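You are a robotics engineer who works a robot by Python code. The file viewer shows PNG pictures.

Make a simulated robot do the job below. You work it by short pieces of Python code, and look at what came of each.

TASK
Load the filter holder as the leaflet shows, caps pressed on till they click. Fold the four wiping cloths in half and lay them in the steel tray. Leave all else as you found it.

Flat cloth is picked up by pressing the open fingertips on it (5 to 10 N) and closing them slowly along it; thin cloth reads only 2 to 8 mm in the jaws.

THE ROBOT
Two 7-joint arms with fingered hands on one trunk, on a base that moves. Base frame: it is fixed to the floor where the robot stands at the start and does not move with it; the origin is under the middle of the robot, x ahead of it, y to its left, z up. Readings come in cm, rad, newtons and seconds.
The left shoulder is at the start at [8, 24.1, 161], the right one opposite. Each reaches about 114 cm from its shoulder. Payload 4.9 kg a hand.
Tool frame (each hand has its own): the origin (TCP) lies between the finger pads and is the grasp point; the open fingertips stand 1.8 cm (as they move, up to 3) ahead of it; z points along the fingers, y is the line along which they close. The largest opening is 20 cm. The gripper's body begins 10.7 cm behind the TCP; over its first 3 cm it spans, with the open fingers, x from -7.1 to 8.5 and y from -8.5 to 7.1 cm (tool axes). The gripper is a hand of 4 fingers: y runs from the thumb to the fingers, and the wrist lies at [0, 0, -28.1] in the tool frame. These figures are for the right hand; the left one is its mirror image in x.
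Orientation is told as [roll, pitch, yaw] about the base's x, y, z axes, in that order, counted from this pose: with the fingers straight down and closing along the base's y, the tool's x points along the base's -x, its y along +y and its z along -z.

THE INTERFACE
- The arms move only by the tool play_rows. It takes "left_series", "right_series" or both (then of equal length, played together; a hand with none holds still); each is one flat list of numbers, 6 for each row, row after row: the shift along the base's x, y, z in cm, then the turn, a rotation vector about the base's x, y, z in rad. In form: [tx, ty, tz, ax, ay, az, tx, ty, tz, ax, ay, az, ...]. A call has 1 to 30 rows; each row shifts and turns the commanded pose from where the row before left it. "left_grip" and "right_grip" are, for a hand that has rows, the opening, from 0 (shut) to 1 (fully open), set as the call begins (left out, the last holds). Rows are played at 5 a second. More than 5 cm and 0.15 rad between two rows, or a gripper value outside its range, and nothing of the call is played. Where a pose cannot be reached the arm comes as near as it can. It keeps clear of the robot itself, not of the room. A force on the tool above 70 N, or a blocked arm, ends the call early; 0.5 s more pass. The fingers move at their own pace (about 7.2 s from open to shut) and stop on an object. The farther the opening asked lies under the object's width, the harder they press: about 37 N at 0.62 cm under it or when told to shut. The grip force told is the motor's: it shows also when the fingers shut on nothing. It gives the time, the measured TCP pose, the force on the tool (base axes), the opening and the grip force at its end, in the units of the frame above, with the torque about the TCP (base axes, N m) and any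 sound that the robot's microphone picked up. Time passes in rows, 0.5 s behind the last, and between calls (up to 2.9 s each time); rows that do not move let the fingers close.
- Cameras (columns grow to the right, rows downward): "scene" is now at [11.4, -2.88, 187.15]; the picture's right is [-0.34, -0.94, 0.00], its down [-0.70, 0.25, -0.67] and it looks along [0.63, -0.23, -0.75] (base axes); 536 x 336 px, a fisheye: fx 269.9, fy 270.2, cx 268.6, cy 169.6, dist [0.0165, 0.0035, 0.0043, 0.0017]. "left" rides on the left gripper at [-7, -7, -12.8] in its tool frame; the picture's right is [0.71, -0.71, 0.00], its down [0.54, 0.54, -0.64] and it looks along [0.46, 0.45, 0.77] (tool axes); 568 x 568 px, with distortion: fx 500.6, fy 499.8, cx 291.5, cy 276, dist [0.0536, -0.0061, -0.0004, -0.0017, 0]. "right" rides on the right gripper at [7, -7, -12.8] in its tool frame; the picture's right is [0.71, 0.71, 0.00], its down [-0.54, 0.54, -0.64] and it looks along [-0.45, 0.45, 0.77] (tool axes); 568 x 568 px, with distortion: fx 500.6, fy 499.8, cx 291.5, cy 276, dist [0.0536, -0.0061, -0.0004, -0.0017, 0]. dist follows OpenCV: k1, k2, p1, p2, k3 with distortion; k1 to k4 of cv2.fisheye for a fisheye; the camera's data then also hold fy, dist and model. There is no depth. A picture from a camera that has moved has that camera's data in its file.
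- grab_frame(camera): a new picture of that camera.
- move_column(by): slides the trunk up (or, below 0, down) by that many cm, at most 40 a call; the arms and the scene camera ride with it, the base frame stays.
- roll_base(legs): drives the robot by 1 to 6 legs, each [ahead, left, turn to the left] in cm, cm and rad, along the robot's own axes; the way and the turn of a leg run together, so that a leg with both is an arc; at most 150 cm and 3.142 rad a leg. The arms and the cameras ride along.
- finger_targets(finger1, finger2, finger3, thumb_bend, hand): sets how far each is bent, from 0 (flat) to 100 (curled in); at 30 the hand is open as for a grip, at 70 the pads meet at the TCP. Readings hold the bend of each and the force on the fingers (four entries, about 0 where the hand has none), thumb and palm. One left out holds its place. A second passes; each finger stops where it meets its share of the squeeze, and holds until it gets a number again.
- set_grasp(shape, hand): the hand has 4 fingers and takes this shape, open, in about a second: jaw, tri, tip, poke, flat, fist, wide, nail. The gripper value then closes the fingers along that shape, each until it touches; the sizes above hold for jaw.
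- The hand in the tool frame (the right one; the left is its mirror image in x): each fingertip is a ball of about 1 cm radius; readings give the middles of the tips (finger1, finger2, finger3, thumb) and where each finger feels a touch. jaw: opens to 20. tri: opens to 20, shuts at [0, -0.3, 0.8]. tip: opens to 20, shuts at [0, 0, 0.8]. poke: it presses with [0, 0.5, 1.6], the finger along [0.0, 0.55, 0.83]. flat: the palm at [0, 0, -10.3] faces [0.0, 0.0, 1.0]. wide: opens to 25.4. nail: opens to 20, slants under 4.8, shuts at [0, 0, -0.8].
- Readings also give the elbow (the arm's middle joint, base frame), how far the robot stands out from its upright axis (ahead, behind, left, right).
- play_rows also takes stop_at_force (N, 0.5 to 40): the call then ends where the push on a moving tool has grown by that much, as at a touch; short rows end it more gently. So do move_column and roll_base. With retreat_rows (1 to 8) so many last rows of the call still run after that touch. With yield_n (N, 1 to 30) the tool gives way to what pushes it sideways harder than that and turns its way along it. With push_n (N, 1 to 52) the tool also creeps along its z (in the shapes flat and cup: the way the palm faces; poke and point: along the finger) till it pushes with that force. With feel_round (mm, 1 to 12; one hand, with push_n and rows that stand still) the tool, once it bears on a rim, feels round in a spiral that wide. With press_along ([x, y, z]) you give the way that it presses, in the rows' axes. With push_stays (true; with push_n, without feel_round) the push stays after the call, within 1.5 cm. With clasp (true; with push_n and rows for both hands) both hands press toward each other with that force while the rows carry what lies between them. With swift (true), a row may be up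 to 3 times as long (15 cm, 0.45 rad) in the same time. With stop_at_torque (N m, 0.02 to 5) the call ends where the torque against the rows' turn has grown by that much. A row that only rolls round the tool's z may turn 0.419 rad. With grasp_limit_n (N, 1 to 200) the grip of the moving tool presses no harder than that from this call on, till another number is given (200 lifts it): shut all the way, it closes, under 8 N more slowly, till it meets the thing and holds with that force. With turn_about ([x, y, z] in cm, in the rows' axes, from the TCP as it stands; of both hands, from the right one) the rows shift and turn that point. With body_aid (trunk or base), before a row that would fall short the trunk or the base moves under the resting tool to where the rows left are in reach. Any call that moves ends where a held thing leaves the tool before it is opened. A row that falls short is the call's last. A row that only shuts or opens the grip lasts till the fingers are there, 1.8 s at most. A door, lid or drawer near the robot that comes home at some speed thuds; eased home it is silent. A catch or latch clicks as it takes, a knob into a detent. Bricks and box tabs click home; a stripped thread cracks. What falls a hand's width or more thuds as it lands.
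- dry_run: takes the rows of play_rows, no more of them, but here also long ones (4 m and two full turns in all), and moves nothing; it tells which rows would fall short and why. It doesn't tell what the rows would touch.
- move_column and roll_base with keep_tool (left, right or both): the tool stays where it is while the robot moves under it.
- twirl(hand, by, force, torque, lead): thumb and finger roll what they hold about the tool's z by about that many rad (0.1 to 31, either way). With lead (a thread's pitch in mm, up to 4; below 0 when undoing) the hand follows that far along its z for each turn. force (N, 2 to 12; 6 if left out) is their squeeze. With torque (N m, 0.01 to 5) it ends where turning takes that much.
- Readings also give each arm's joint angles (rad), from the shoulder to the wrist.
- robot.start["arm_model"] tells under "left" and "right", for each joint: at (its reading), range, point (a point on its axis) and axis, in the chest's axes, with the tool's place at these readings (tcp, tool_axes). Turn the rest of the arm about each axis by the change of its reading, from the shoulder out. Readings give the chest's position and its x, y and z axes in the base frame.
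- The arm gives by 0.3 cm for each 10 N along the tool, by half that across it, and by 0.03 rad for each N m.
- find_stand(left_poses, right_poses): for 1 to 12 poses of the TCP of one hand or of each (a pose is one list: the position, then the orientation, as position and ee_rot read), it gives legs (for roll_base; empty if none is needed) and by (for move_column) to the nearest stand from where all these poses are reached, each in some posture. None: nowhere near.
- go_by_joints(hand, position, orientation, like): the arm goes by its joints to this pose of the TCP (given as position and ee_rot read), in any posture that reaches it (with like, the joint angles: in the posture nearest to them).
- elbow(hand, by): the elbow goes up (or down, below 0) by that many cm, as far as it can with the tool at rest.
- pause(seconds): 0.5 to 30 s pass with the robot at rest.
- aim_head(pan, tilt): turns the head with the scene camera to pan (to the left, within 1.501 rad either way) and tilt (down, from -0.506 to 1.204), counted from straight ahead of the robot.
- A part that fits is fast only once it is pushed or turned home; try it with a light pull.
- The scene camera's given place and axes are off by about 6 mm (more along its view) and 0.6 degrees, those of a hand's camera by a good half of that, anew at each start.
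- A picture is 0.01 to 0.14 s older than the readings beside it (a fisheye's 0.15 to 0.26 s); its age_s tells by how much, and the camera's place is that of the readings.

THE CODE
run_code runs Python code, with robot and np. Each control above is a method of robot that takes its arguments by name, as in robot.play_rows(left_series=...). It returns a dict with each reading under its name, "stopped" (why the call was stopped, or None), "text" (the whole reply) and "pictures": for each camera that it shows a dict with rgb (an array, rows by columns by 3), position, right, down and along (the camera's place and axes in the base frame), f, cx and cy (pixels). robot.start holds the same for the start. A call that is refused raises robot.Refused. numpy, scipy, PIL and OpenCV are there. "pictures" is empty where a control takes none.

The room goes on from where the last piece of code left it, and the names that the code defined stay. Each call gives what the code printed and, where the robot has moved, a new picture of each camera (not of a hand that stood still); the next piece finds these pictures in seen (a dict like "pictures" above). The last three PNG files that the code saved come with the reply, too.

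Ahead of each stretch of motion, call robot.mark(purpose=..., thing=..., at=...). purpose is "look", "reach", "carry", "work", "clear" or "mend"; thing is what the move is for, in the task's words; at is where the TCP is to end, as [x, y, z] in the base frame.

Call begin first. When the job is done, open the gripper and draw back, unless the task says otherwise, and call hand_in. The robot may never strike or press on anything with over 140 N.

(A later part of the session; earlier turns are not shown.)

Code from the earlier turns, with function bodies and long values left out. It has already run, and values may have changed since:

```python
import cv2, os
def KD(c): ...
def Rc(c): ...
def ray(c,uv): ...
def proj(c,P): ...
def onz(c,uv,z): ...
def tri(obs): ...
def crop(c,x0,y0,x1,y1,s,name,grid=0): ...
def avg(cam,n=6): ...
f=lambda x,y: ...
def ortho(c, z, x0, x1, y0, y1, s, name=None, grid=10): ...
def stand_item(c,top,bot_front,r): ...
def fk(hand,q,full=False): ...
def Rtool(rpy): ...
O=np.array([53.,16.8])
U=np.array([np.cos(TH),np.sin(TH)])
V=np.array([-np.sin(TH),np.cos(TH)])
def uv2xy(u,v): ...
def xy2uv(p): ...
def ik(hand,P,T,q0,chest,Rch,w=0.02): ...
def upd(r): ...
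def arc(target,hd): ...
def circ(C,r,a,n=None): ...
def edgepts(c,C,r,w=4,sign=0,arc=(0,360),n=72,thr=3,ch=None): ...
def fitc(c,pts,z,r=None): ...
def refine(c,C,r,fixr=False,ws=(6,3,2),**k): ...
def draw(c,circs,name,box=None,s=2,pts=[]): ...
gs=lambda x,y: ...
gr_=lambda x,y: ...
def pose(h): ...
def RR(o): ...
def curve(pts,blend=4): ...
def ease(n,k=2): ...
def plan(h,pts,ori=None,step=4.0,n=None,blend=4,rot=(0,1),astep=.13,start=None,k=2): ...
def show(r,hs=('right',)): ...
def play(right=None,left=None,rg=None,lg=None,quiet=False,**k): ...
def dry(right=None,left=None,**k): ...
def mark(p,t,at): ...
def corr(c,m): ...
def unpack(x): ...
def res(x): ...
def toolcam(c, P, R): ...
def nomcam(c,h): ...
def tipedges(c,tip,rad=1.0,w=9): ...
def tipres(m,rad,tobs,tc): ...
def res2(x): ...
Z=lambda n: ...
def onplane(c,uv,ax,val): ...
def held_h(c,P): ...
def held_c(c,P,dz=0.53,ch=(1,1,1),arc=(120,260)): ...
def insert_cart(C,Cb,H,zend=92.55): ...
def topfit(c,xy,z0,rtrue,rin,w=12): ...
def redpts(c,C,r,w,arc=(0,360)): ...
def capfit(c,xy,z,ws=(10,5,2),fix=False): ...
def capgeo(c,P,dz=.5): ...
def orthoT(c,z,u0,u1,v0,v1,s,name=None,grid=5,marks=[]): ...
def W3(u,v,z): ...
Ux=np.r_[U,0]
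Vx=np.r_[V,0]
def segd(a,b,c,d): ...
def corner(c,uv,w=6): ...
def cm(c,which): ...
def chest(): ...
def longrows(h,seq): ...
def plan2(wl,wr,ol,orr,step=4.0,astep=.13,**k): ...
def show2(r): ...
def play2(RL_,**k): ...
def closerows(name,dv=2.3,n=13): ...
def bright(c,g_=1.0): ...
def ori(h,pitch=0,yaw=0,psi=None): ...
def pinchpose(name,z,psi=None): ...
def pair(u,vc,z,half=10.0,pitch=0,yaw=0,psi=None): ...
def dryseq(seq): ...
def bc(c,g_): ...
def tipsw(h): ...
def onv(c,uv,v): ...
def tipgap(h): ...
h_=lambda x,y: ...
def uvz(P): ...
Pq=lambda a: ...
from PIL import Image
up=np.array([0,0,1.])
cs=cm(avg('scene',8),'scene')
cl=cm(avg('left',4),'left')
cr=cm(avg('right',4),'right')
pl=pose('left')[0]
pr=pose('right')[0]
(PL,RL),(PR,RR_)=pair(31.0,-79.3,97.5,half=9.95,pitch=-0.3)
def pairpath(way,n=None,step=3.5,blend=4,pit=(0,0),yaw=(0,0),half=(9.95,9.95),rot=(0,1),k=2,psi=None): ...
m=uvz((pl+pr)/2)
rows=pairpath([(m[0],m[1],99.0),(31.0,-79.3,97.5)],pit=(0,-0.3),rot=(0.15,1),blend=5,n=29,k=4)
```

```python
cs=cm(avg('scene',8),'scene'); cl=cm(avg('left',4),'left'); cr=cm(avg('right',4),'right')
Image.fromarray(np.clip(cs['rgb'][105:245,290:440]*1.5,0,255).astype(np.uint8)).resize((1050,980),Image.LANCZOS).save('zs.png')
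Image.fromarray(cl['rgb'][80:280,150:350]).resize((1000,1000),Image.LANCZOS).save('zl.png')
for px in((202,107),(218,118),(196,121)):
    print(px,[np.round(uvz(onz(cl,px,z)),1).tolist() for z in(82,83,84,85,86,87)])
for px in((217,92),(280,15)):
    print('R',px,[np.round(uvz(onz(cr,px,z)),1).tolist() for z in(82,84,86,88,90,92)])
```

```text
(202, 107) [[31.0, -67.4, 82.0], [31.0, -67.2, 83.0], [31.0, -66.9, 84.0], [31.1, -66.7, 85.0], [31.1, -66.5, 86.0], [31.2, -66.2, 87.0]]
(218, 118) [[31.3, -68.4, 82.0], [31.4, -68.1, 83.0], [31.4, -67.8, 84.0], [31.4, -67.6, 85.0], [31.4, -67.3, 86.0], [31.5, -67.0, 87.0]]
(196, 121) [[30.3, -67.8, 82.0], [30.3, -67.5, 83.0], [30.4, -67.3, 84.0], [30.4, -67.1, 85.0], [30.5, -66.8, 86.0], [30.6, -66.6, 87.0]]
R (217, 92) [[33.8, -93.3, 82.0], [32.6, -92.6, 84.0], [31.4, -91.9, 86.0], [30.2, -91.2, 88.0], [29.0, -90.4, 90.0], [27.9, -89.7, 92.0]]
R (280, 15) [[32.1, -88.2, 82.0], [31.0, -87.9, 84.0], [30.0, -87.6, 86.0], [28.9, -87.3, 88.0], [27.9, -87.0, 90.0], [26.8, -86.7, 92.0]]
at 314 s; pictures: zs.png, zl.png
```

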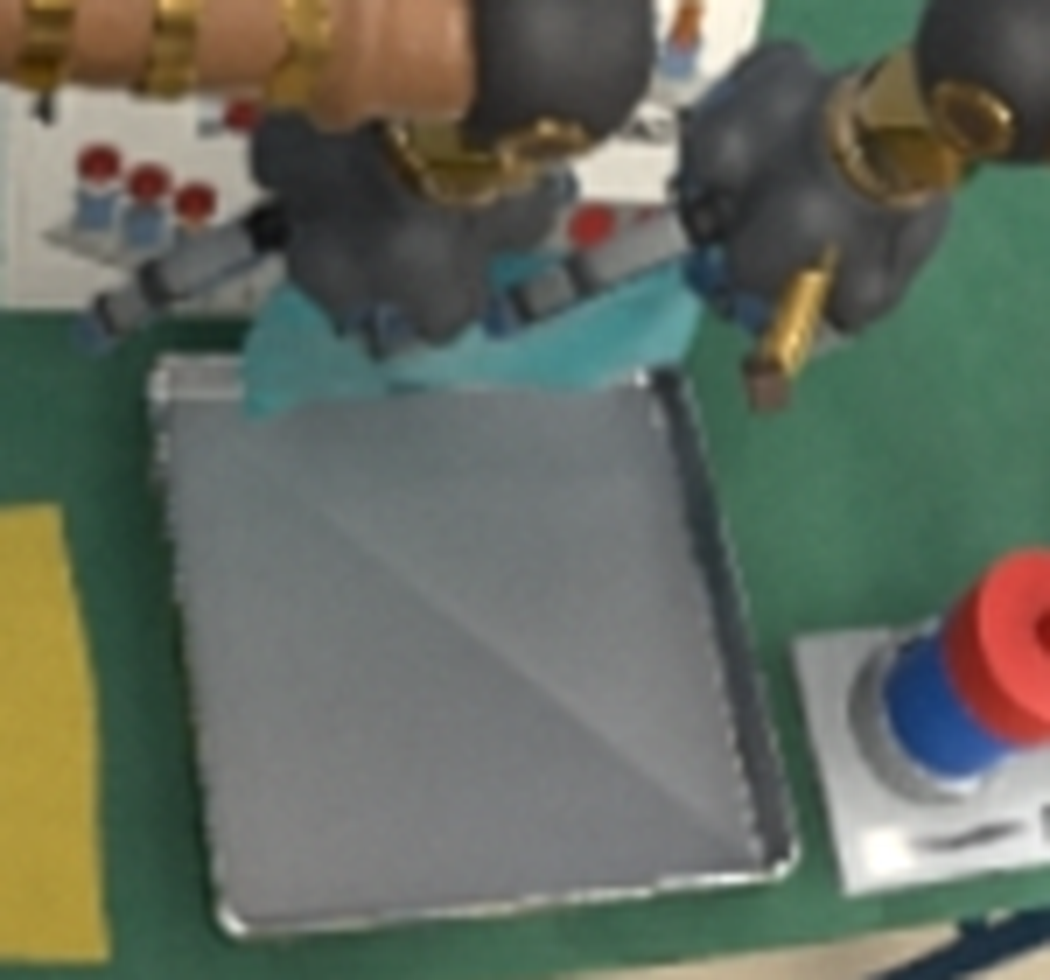

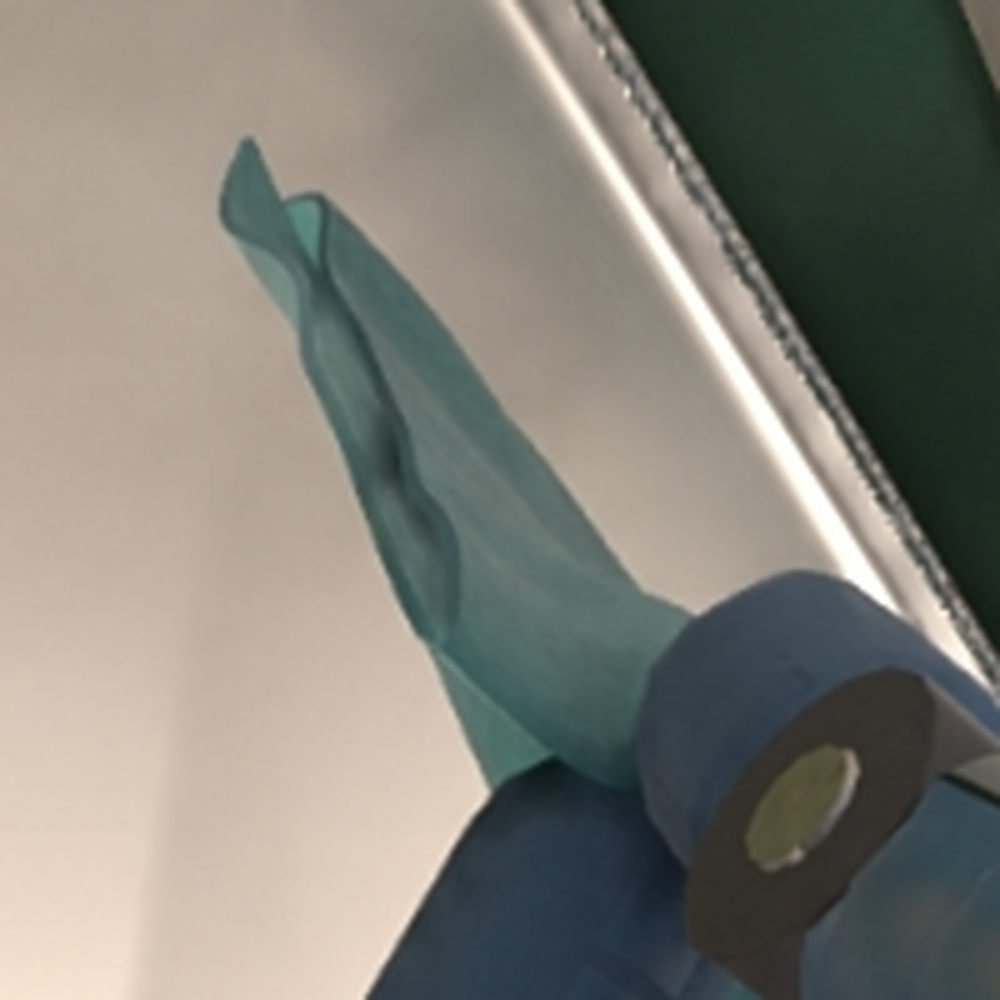

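```python
Image.fromarray(np.clip(cr['rgb'][0:280,170:568]*1.5,0,255).astype(np.uint8)).resize((1194,840),Image.LANCZOS).save('zr.png')
P,e=tri([(cr,np.array((217,92))),(cs,np.array((388.3,155)))]); print(np.round(uvz(P),1),e)
P,e=tri([(cr,np.array((283,10))),(cs,np.array((374.3,160.7)))]); print(np.round(uvz(P),1),e)
P,e=tri([(cl,np.array((200,107))),(cs,np.array((326,165)))]); print(np.round(uvz(P),1),e)
# scene picture mapped on the vertical plane u=31
vs=np.arange(-60,-100,-1/20); zs=np.arange(100,76,-1/20); Zg,Vg=np.meshgrid(zs,vs,indexing='ij')
P=np.c_[O+31*U+Vg.ravel()[:,None]*V,Zg.ravel()]
for nm,c in(('vs.png',cs),('vr.png',cr)):
    uv=proj(c,P).reshape(Zg.shape+(2,)).astype(np.float32); I=np.clip(cv2.remap(c['rgb'],uv[...,0],uv[...,1],cv2.INTER_CUBIC)*1.4,0,255).astype(np.uint8)
    for z in range(78,100,2): cv2.line(I,(0,(100-z)*20),(15,(100-z)*20),(255,0,0),1); cv2.putText(I,str(z),(16,(100-z)*20+4),0,.4,(255,0,0),1)
    for v in range(-65,-100,-5): cv2.line(I,((-60-v)*20,0),((-60-v)*20,15),(255,0,0),1); cv2.putText(I,str(v),((-60-v)*20,28),0,.4,(255,0,0),1)
    Image.fromarray(I).save(nm)
```

```text
[ 27.1 -89.2  93.7] [8.0, 0.6]
[ 29.9 -87.4  85.4] [7.2, 0.7]
[ 30.8 -68.3  81.1] [13.7, 1.9]
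at 314 s; pictures: zr.png, vs.png, vr.png
```

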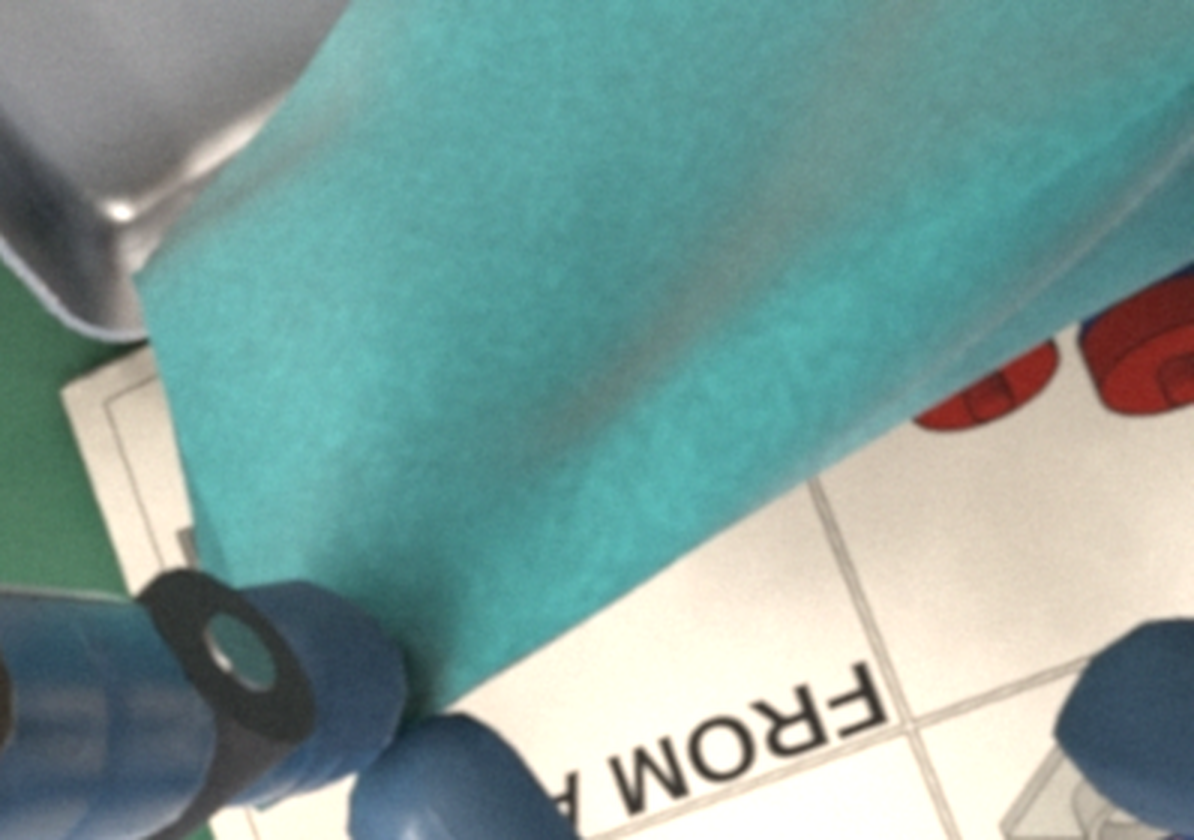

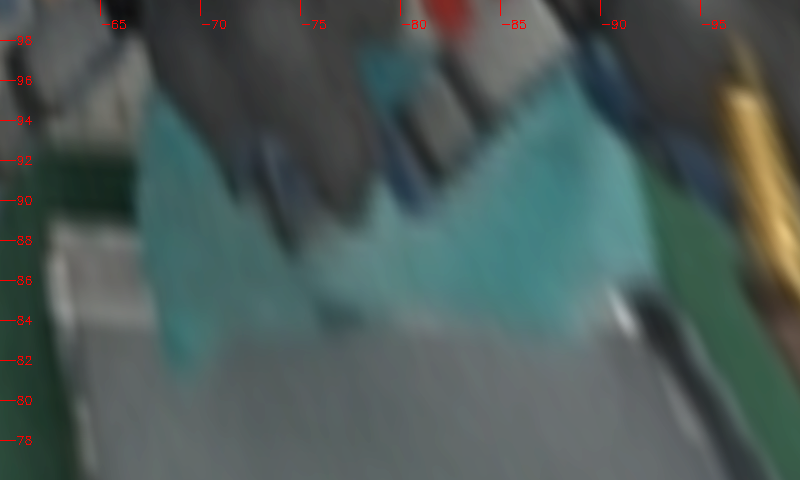

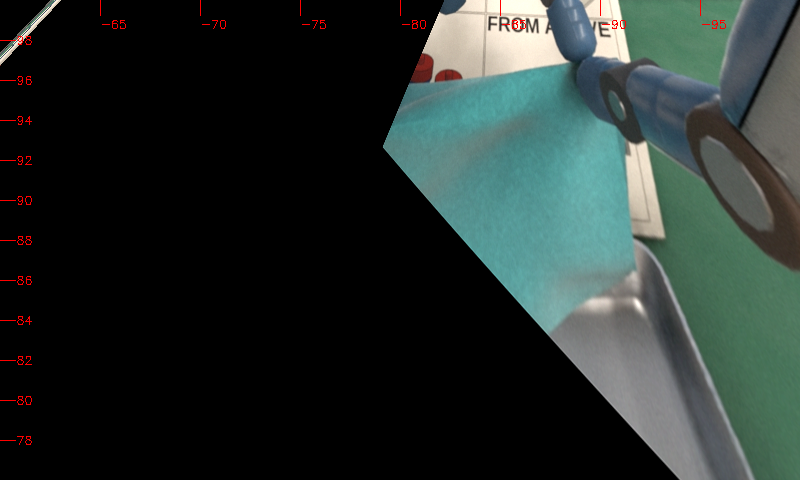

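```python
rows=pairpath([(32.2,-79.3,93.2),(19.3,-79.3,82.1)],pit=(-0.3,-0.3),blend=2.0,step=1.6,k=2)
print(len(rows[0]))
r=play2(rows)
```

```text
16
t 317.2 stopped: None
  left uv [ 19.3  -69.29] z 82.12 F [-0.7, -2.0, 1.3] open 0.0 grip 9.8 ff [0.0, 0.0, 0.0, 0.0, 0.1, 0.0] 
     tips [[-11.62, 0.08, 0.61], [0.03, 1.34, 1.0], [12.95, 0.0, 0.02], [-0.08, -0.48, 1.02]] touch None q [-0.18  0.94 -1.76  1.49  0.65 -1.44 -1.03]
  right uv [ 19.3  -89.18] z 82.1 F [0.1, 0.0, 0.1] open 1.78 grip 10.3 ff [0.0, 0.0, 0.0, 0.0, 0.0, 0.1] 
     tips [[11.63, 0.07, 0.62], [-0.08, 0.82, 0.19], [-12.96, 0.03, 0.0], [0.01, -1.2, 0.41]] touch None q [ 1.72  1.2  -2.31  2.04  0.63 -0.92  0.46]
at 317 s; pictures: scene, right, left
```

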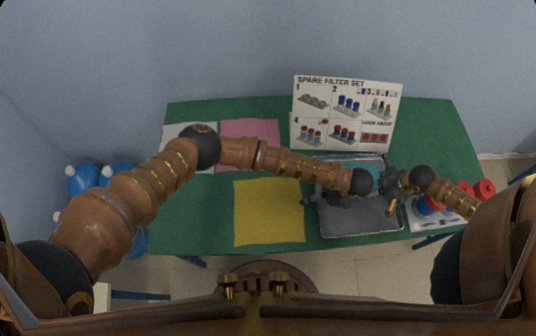

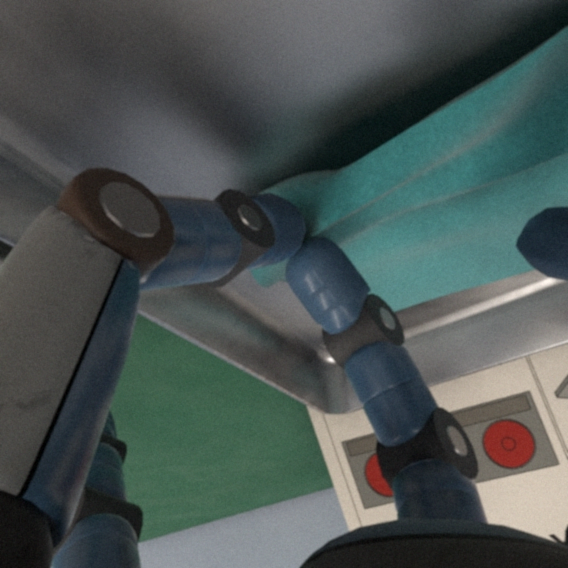

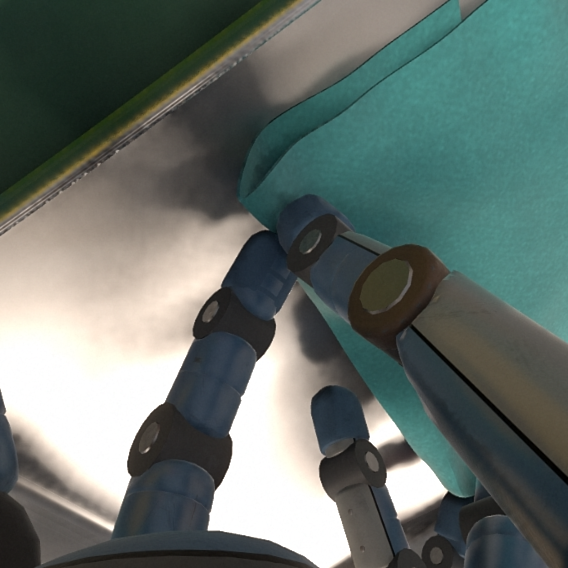

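```python
mark('clear','teal wiping cloth',W3(17,-89.3,92))
r1=np.tile(np.r_[-0.35*Ux,0,0,0],(5,1))
r2=np.array([np.r_[-0.3*Ux+dz*up,Vx*0.03] for dz in (0.6,1.4,2.2,2.4,2.2,1.2)])
rr=np.r_[r1,r2]
r=play2((rr,rr),rg=6.5,lg=6.5)
```

```text
t 319.9 stopped: None
  left uv [ 15.74 -69.26] z 92.08 F [0.5, 0.0, 0.9] open 6.4 grip 0.2 ff [0.0, 0.0, 0.1, 0.0, 0.0, 0.0] 
     tips [[-14.61, 0.0, -1.27], [0.02, 4.19, 0.81], [14.49, -0.02, -1.19], [0.05, -4.23, 0.74]] touch None q [-0.14  1.   -1.63  1.66  0.87 -1.6  -1.06]
  right uv [ 15.75 -89.15] z 92.13 F [-0.3, -0.8, -0.9] open 6.34 grip 0.1 ff [0.1, 0.1, 0.1, 0.0, 0.0, 0.0] 
     tips [[14.6, 0.0, -1.24], [0.03, 4.22, 0.73], [-14.39, 0.04, -1.02], [0.02, -4.24, 0.77]] touch None q [ 1.67  1.4  -2.2   2.22  0.94 -1.11  0.47]
at 320 s; pictures: scene, right, left
```

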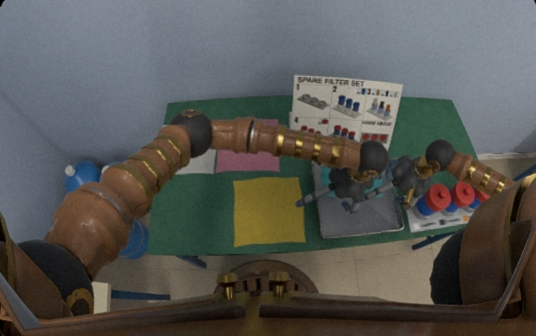

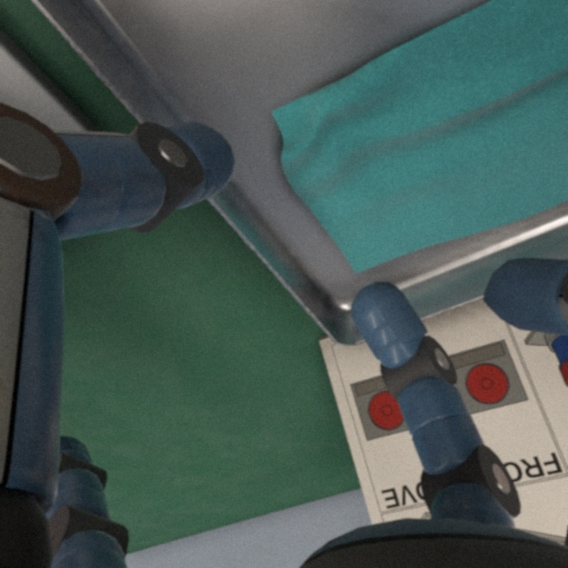

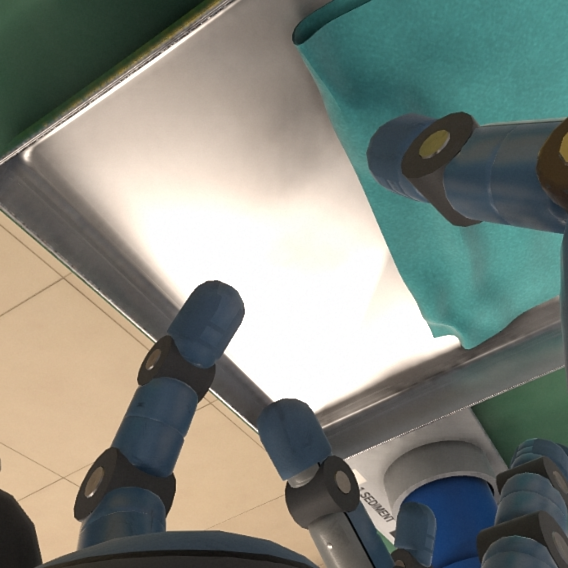

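```python
cs=cm(avg('scene',6),'scene'); cl=cm(avg('left',3),'left'); cr=cm(avg('right',4),'right')
cr2=dict(cr); cr2['rgb']=np.clip(cr['rgb']*1.5,0,255).astype(np.uint8)
orthoT(cl,78.6,0,40,-100,-58,20,'o_l.png')
orthoT(cr2,78.6,0,40,-100,-58,20,'o_r.png')
```

```text
at 320 s; pictures: o_l.png, o_r.png
```

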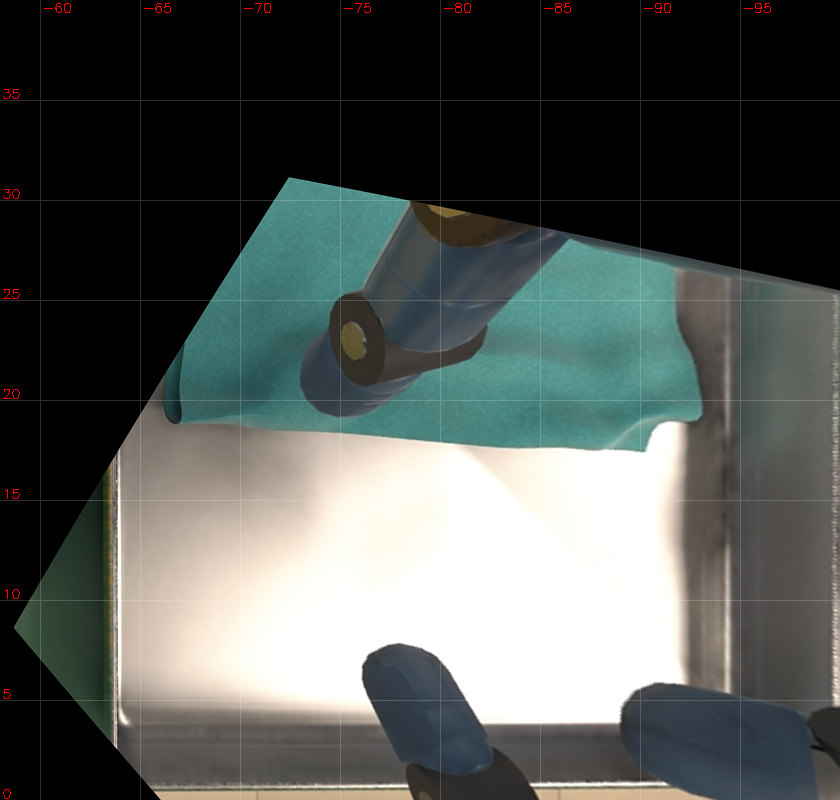

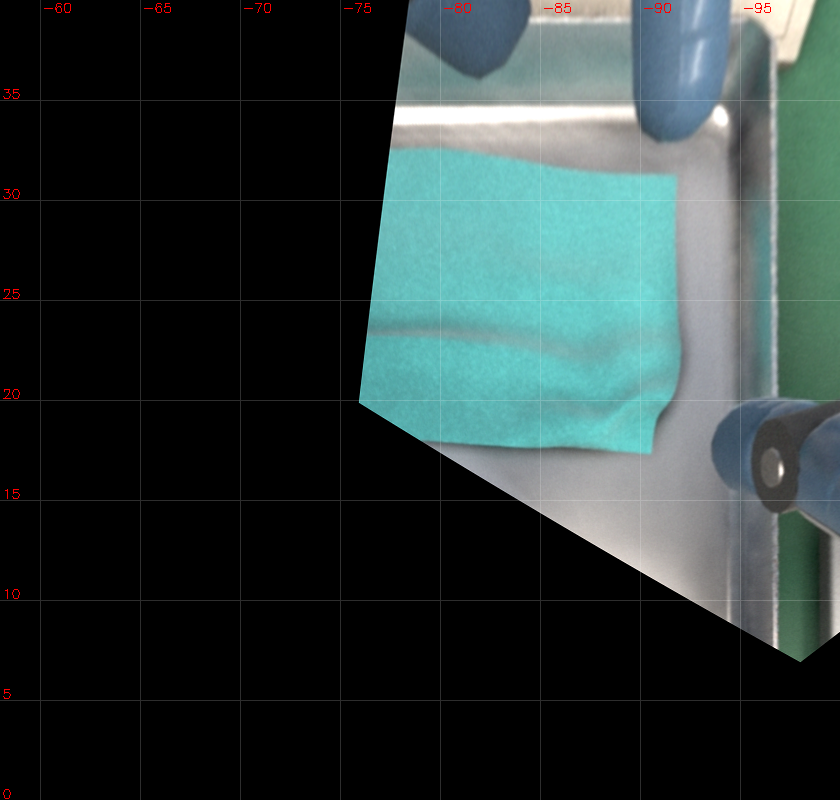

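```python
def camat(c,h,P,Rn):
    p,R_=pose(h); D=(Rn*R_.inv()).as_matrix(); d=dict(c)
    d['position']=P+D@(np.array(c['position'])-p)
    for k in('right','down','along'): d[k]=D@np.array(c[k])
    return d
c0=camat(cl,'left',W3(19.3,-69.29,82.12),ori('left',-0.3))
for nm,px,z in(('bottom corner',(457,0),78.4),('bottom far edge',(462,20),78.4),('top edge',(487,0),78.7),('fold',(240,198),81)):
    print(nm,np.round(uvz(onz(c0,px,z)),1))
Image.fromarray(np.clip(cs['rgb'][130:250,295:425]*1.5,0,255).astype(np.uint8)).resize((1040,960),Image.LANCZOS).save('zs.png')
```

```text
bottom corner [ 28.6 -66.8  78.4]
bottom far edge [ 28.5 -67.4  78.4]
top edge [ 29.4 -67.3  78.7]
fold [ 19.  -66.9  81. ]
at 320 s; pictures: zs.png
```

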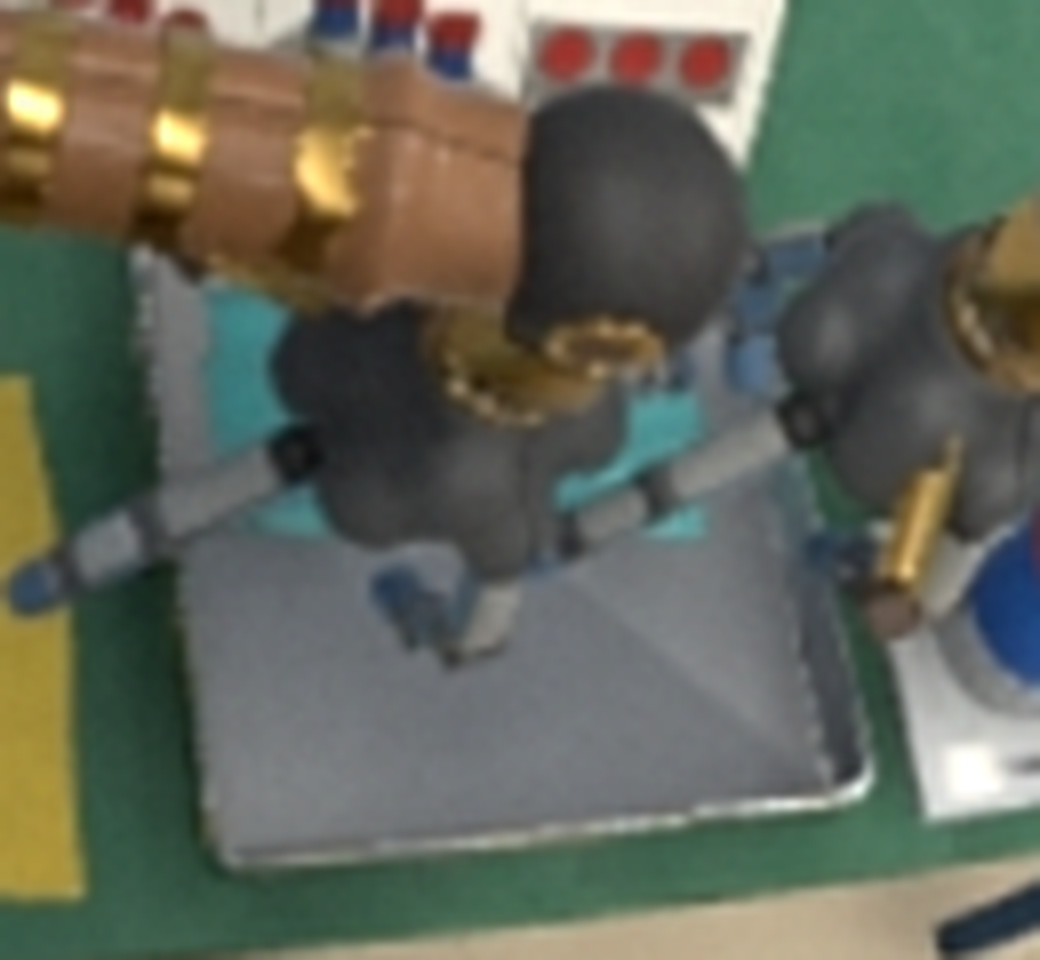

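```python
print(np.round(uvz(onz(cs,(320.8,166),78.6)),1))
PL=W3(27.0,-68.6,81.9); PR=W3(25.7,-88.3,81.9)
rows=plan2([PL+2.5*up,PL],[PR+2.5*up,PR],ori('left',-0.15),ori('right',-0.15),step=2.6,blend=2)
mark('mend','teal wiping cloth',W3(21.9,-88.3,81.1))
r=play2(rows)
r=play2((Z(8),Z(8)),push_n=4)
for h in('left','right'): print(h,np.round([uvz(t) for t in tipsw(h)],2).tolist())
```

```text
[ 31.7 -67.6  78.6]
t 322.5 stopped: None
  left uv [ 26.94 -68.64] z 81.91 F [-0.1, -1.4, 0.2] open 6.4 grip 0.0 ff [0.0, 0.0, 0.0, 0.0, 0.0, 0.0] 
     tips [[-14.61, 0.0, -1.27], [0.02, 4.19, 0.81], [14.49, -0.02, -1.19], [0.05, -4.23, 0.74]] touch None q [-0.16  0.96 -1.65  1.29  0.84 -1.35 -1.31]
  right uv [ 25.71 -88.38] z 81.9 F [0.5, -1.5, 1.0] open 6.34 grip 0.2 ff [0.0, 0.0, 0.1, 0.0, 0.0, 0.1] 
     tips [[14.6, 0.0, -1.24], [0.03, 4.22, 0.73], [-14.39, 0.04, -1.02], [0.02, -4.24, 0.77]] touch None q [ 1.46  1.21 -2.19  1.87  0.89 -1.03  0.45]
t 324.6 stopped: None
  left uv [ 27.05 -68.67] z 81.16 F [-0.5, -0.4, 0.8] open 6.4 grip 0.1 ff [0.0, 0.0, 0.0, 0.0, 0.0, 0.1] 
     tips [[-14.61, 0.0, -1.27], [0.02, 4.19, 0.81], [14.49, -0.02, -1.19], [0.05, -4.23, 0.74]] touch None q [-0.16  0.96 -1.65  1.27  0.84 -1.33 -1.32]
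  right uv [ 25.81 -88.45] z 81.53 F [1.1, -1.0, 1.4] open 6.34 grip 0.0 ff [0.0, 0.0, 0.0, 0.0, 0.0, 0.0] 
     tips [[14.6, 0.0, -1.24], [0.03, 4.22, 0.73], [-14.39, 0.04, -1.02], [0.02, -4.24, 0.77]] touch None q [ 1.46  1.21 -2.19  1.86  0.88 -1.03  0.44]
left [[23.17, -54.54, 81.88], [23.17, -69.76, 79.77], [30.57, -82.67, 82.88], [31.22, -67.63, 81.02]]
right [[21.95, -74.33, 82.17], [29.95, -87.34, 81.39], [29.32, -102.35, 83.12], [21.86, -89.51, 80.18]]
at 325 s; pictures: scene, right, left
```

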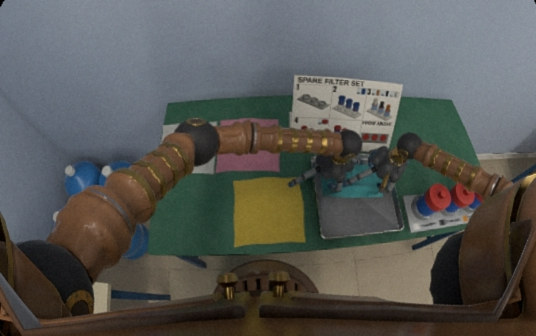

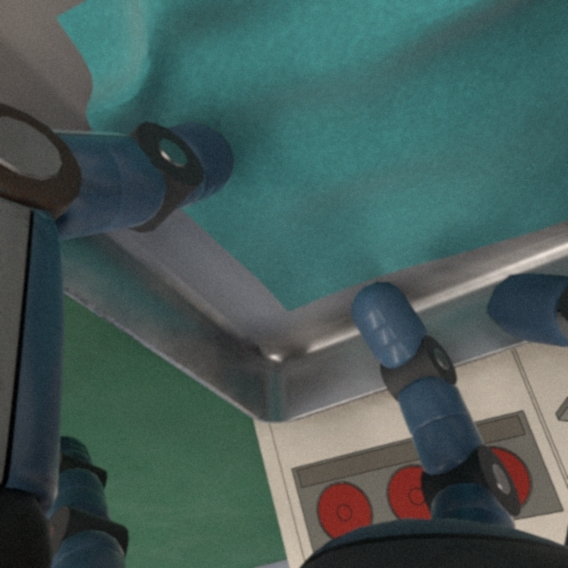

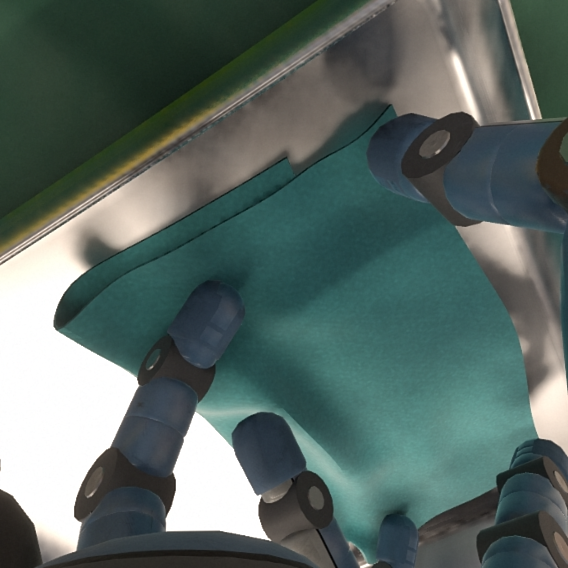

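```python
cl=cm(avg('left',3),'left'); cr=cm(avg('right',4),'right')
cl2=dict(cl); cl2['rgb']=np.clip(cl['rgb']*1.4,0,255).astype(np.uint8)
cr2=dict(cr); cr2['rgb']=np.clip(cr['rgb']*1.5,0,255).astype(np.uint8)
orthoT(cl2,78.7,12,38,-98,-62,28,'o_l.png')
orthoT(cr2,78.7,12,38,-98,-62,28,'o_r.png')
for z in(78.4,78.8,79.2,79.6):
    print(z,[np.round(uvz(onz(cl,px,z))[:2],1).tolist() for px in((287,157),(391,104),(55,325))],[np.round(uvz(onz(cr,px,z))[:2],1).tolist() for px in((290,310),(57,17))])
```

```text
78.4 [[28.3, -66.6], [32.1, -67.0], [17.2, -67.5]] [[31.5, -91.7], [17.4, -90.5]]
78.8 [[28.4, -66.5], [32.0, -66.8], [17.5, -67.3]] [[31.0, -91.5], [17.4, -90.3]]
79.2 [[28.4, -66.3], [32.0, -66.7], [17.8, -67.1]] [[30.6, -91.2], [17.3, -90.1]]
79.6 [[28.5, -66.1], [31.9, -66.5], [18.2, -66.9]] [[30.1, -91.0], [17.3, -89.9]]
at 325 s; pictures: o_l.png, o_r.png
```

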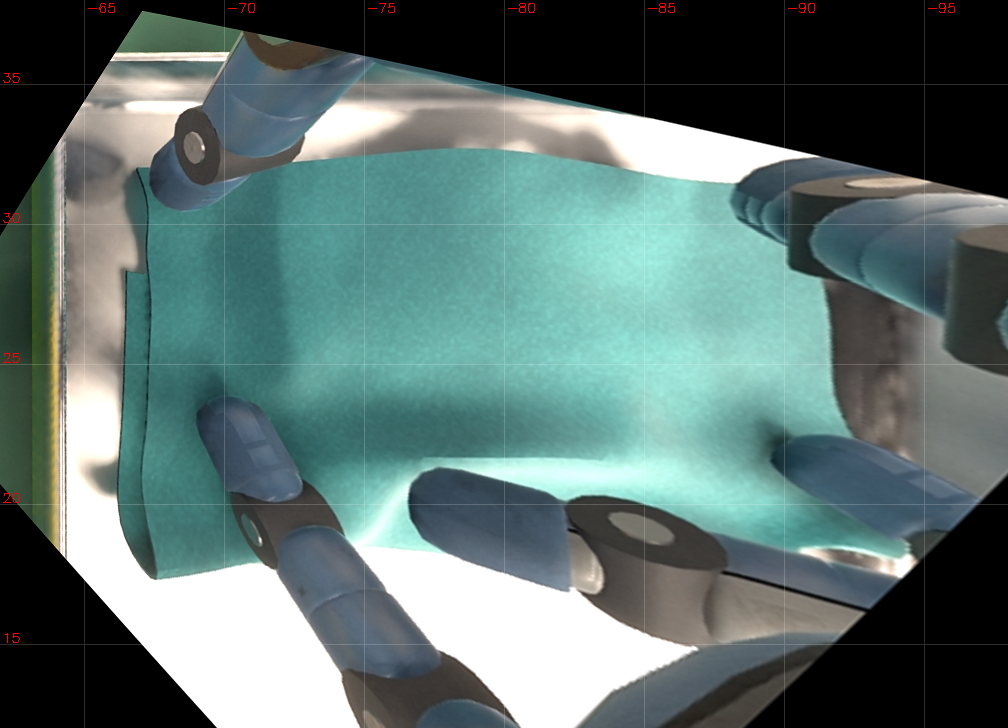

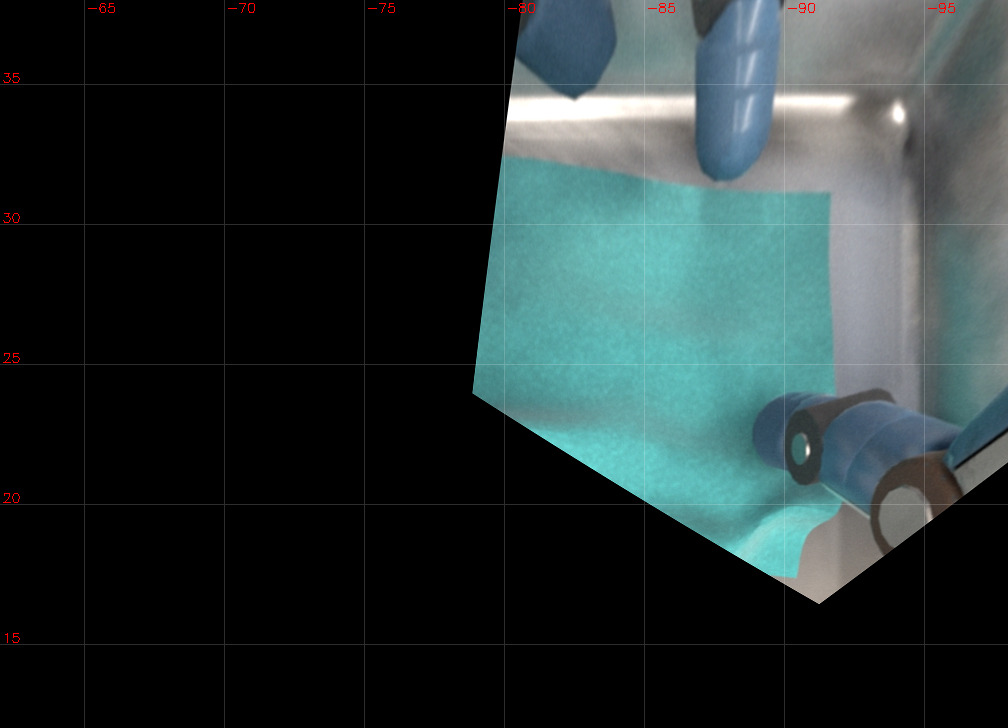

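```python
lr=np.array([np.r_[-0.05*up,0,0,0]]*2+[np.r_[-0.5*Ux,0,0,0]]*4)
rr=np.array([np.r_[-0.25*up,0,0,0]]*2+[np.r_[-0.5*Ux,0,0,0]]*4)
r=play2((rr,lr))
for h in('left','right'): print(h,np.round([uvz(t) for t in tipsw(h)[[1,3]]],2).tolist())
def tealviews():
    global cl,cr
    cl=cm(avg('left',3),'left'); cr=cm(avg('right',4),'right')
    cl2=dict(cl); cl2['rgb']=np.clip(cl['rgb']*1.4,0,255).astype(np.uint8)
    cr2=dict(cr); cr2['rgb']=np.clip(cr['rgb']*1.5,0,255).astype(np.uint8)
    orthoT(cl2,78.7,12,38,-98,-62,28,'o_l.png')
    orthoT(cr2,78.7,12,38,-98,-62,28,'o_r.png')
tealviews()
```

```text
t 326.4 stopped: None
  left uv [ 25.09 -68.58] z 81.04 F [0.3, -1.3, 1.9] open 6.4 grip 0.0 ff [0.0, 0.1, 0.0, 0.1, 0.0, 0.0] 
     tips [[-14.61, 0.0, -1.27], [0.02, 4.19, 0.81], [14.49, -0.02, -1.19], [0.05, -4.23, 0.74]] touch None q [-0.15  0.94 -1.66  1.32  0.81 -1.35 -1.27]
  right uv [ 23.74 -88.41] z 81.07 F [0.9, -0.2, 1.5] open 6.42 grip 0.1 ff [0.0, 0.0, 0.0, 0.1, 0.0, 0.0] 
     tips [[14.6, 0.0, -1.24], [0.03, 4.22, 0.73], [-14.39, 0.04, -1.02], [0.02, -4.24, 0.77]] touch None q [ 1.5   1.21 -2.22  1.9   0.85 -1.02  0.45]
left [[21.21, -69.67, 79.63], [29.25, -67.55, 80.93]]
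right [[27.87, -87.3, 80.93], [19.79, -89.47, 79.72]]
at 326 s; pictures: scene, right, left, o_l.png, o_r.png
```

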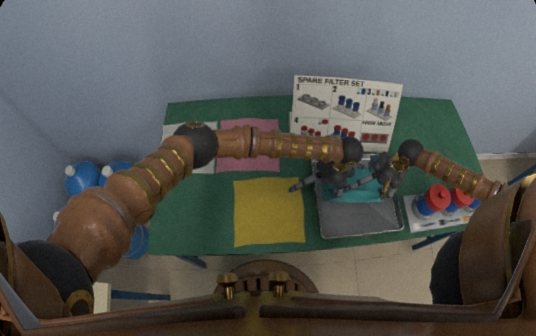

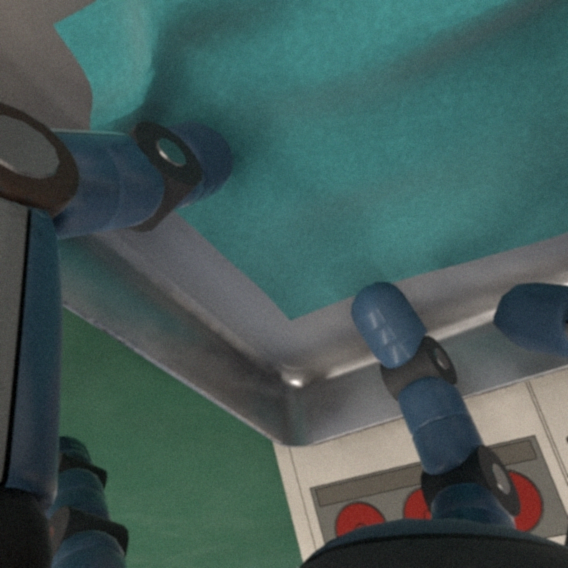

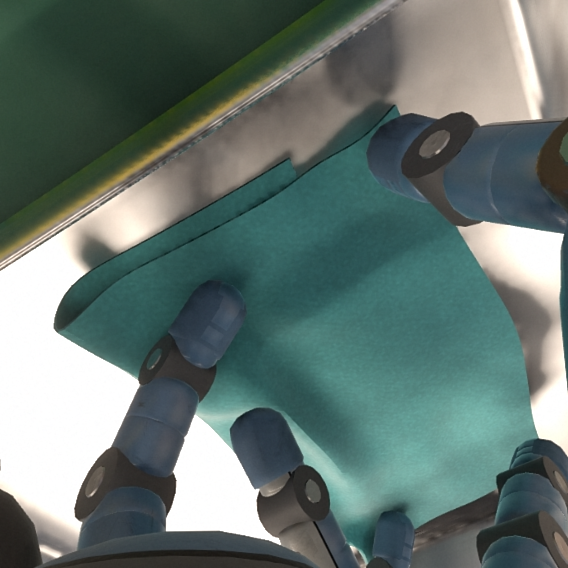

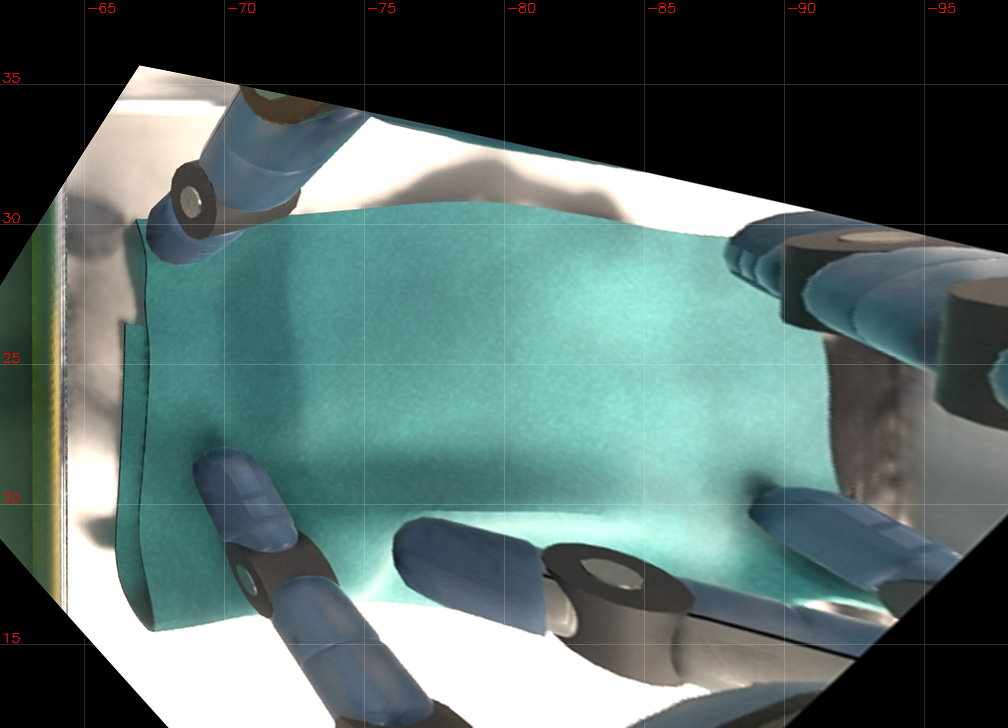

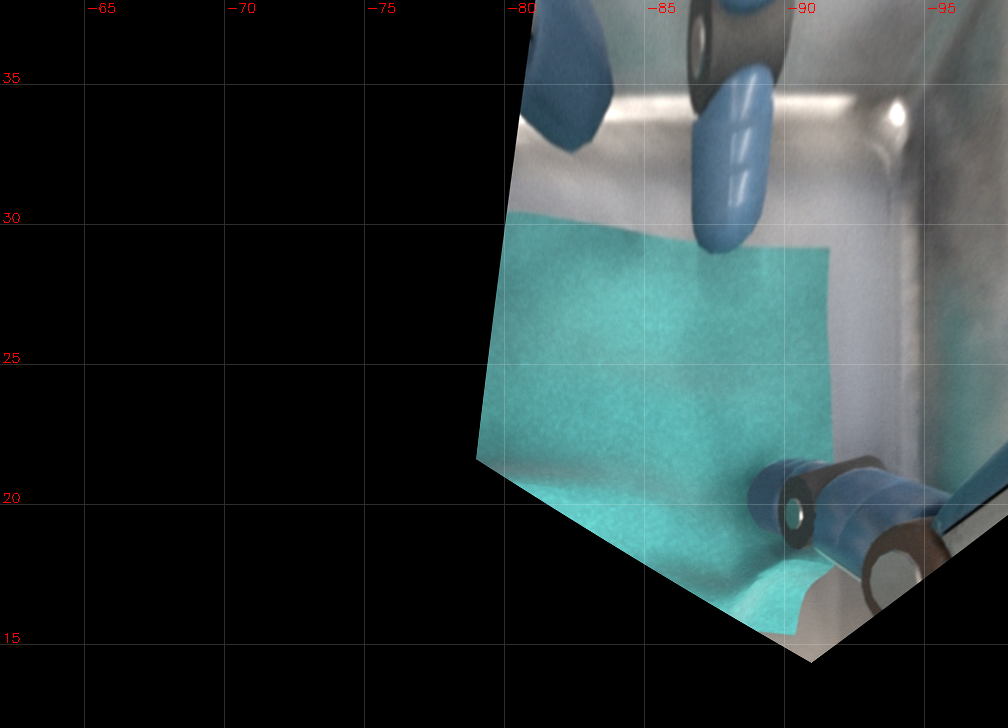

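```python
pl=pose('left')[0]; pr=pose('right')[0]
PL=W3(18.0,-69.2,80.4); PR=W3(16.9,-88.7,80.4)
yaw=-np.arctan2(18.0-16.9,19.5)
rows=plan2([pl+2.3*up,PL+2.6*up,PL],[pr+2.3*up,PR+2.6*up,PR],ori('left',-0.068,yaw),ori('right',-0.068,yaw),step=1.2,blend=1.5)
print(len(rows[0]))
mark('mend','teal wiping cloth',PR)
r=play2(rows,rg=2.1,lg=2.1)
for h in('left','right'): print(h,np.round([uvz(t) for t in tipsw(h)],2).tolist())
```

```text
12
t 329.2 stopped: None
  left uv [ 17.91 -69.25] z 80.48 F [-1.7, -1.0, 2.6] open 2.05 grip 0.1 ff [0.0, 1.4, 0.0, 0.1, 0.0, 0.0] 
     tips [[-14.53, 0.0, -1.24], [0.05, 2.0, 0.83], [14.49, 0.01, -1.11], [0.04, -1.98, 0.71]] touch [None, [-0.57, 1.83, 1.94], None, None] q [-0.16  0.9  -1.67  1.4   0.85 -1.38 -1.26]
  right uv [ 16.97 -88.71] z 80.43 F [-0.3, -0.8, 2.7] open 1.97 grip 0.1 ff [0.0, 0.0, 0.0, 0.0, 1.7, 0.0] 
     tips [[14.56, -0.01, -1.27], [0.05, 2.01, 0.73], [-14.51, 0.01, -1.34], [-0.04, -1.85, 0.77]] touch [None, None, None, [0.63, -2.03, 1.88]] q [ 1.59  1.23 -2.29  1.97  0.85 -1.06  0.49]
left [[14.84, -55.02, 81.41], [16.02, -69.72, 79.53], [20.81, -83.42, 81.89], [19.9, -68.88, 79.9]]
right [[13.89, -74.46, 81.49], [18.97, -88.24, 79.84], [19.85, -102.91, 81.97], [15.22, -89.12, 79.54]]
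at 329 s; pictures: scene, right, left
```

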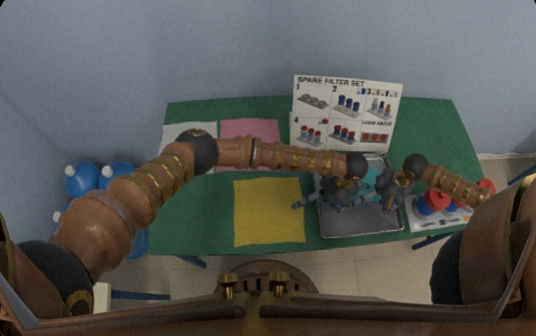

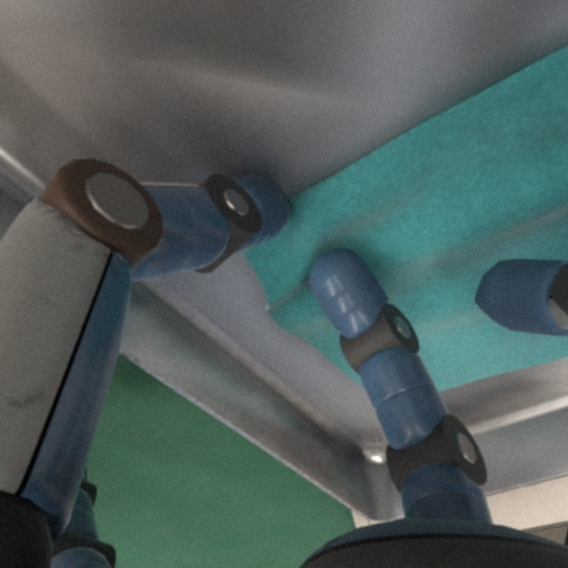

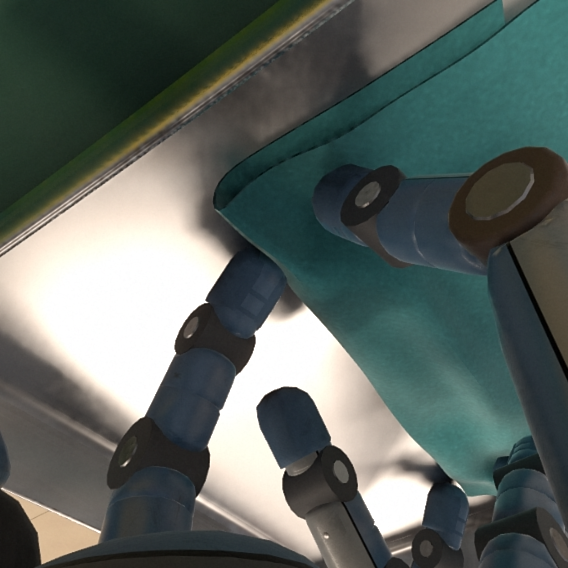

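```python
rr=np.r_[np.tile([0,0,0.03,0,0,0],(2,1)),Z(8)]
r=play2((rr,rr),rg=0,lg=0,grasp_limit_n=7)
for h in('left','right'): print(h,tipgap(h),np.round([uvz(t) for t in tipsw(h)[[1,3]]],2).tolist())
```

```text
t 332.7 stopped: None
  left uv [ 17.94 -69.28] z 80.77 F [-2.8, -1.0, 8.1] open 0.0 grip 7.3 ff [0.1, 5.7, 0.0, 0.1, 0.1, 0.1] 
     tips [[-11.99, 0.04, 0.41], [0.0, 1.14, 1.16], [11.6, -0.02, 0.63], [0.01, -0.81, 1.21]] touch [None, [-0.55, 1.19, 2.36], None, None] q [-0.16  0.91 -1.67  1.4   0.85 -1.38 -1.26]
  right uv [ 17.03 -88.64] z 80.71 F [0.7, 0.4, 8.8] open 0.0 grip 7.2 ff [0.0, 0.0, 0.0, 0.0, 0.7, 0.0] 
     tips [[11.6, 0.0, 0.55], [-0.12, 0.71, 1.11], [-11.66, -0.06, 0.64], [-0.04, -1.24, 1.13]] touch [None, None, None, [0.6, -1.36, 2.15]] q [ 1.59  1.23 -2.29  1.98  0.85 -1.06  0.49]
left 1.9506665527454967 [[16.9, -69.53, 79.54], [18.81, -69.13, 79.61]]
right 1.951742810925661 [[17.83, -88.62, 79.66], [15.91, -88.94, 79.49]]
at 333 s; pictures: scene, right, left
```

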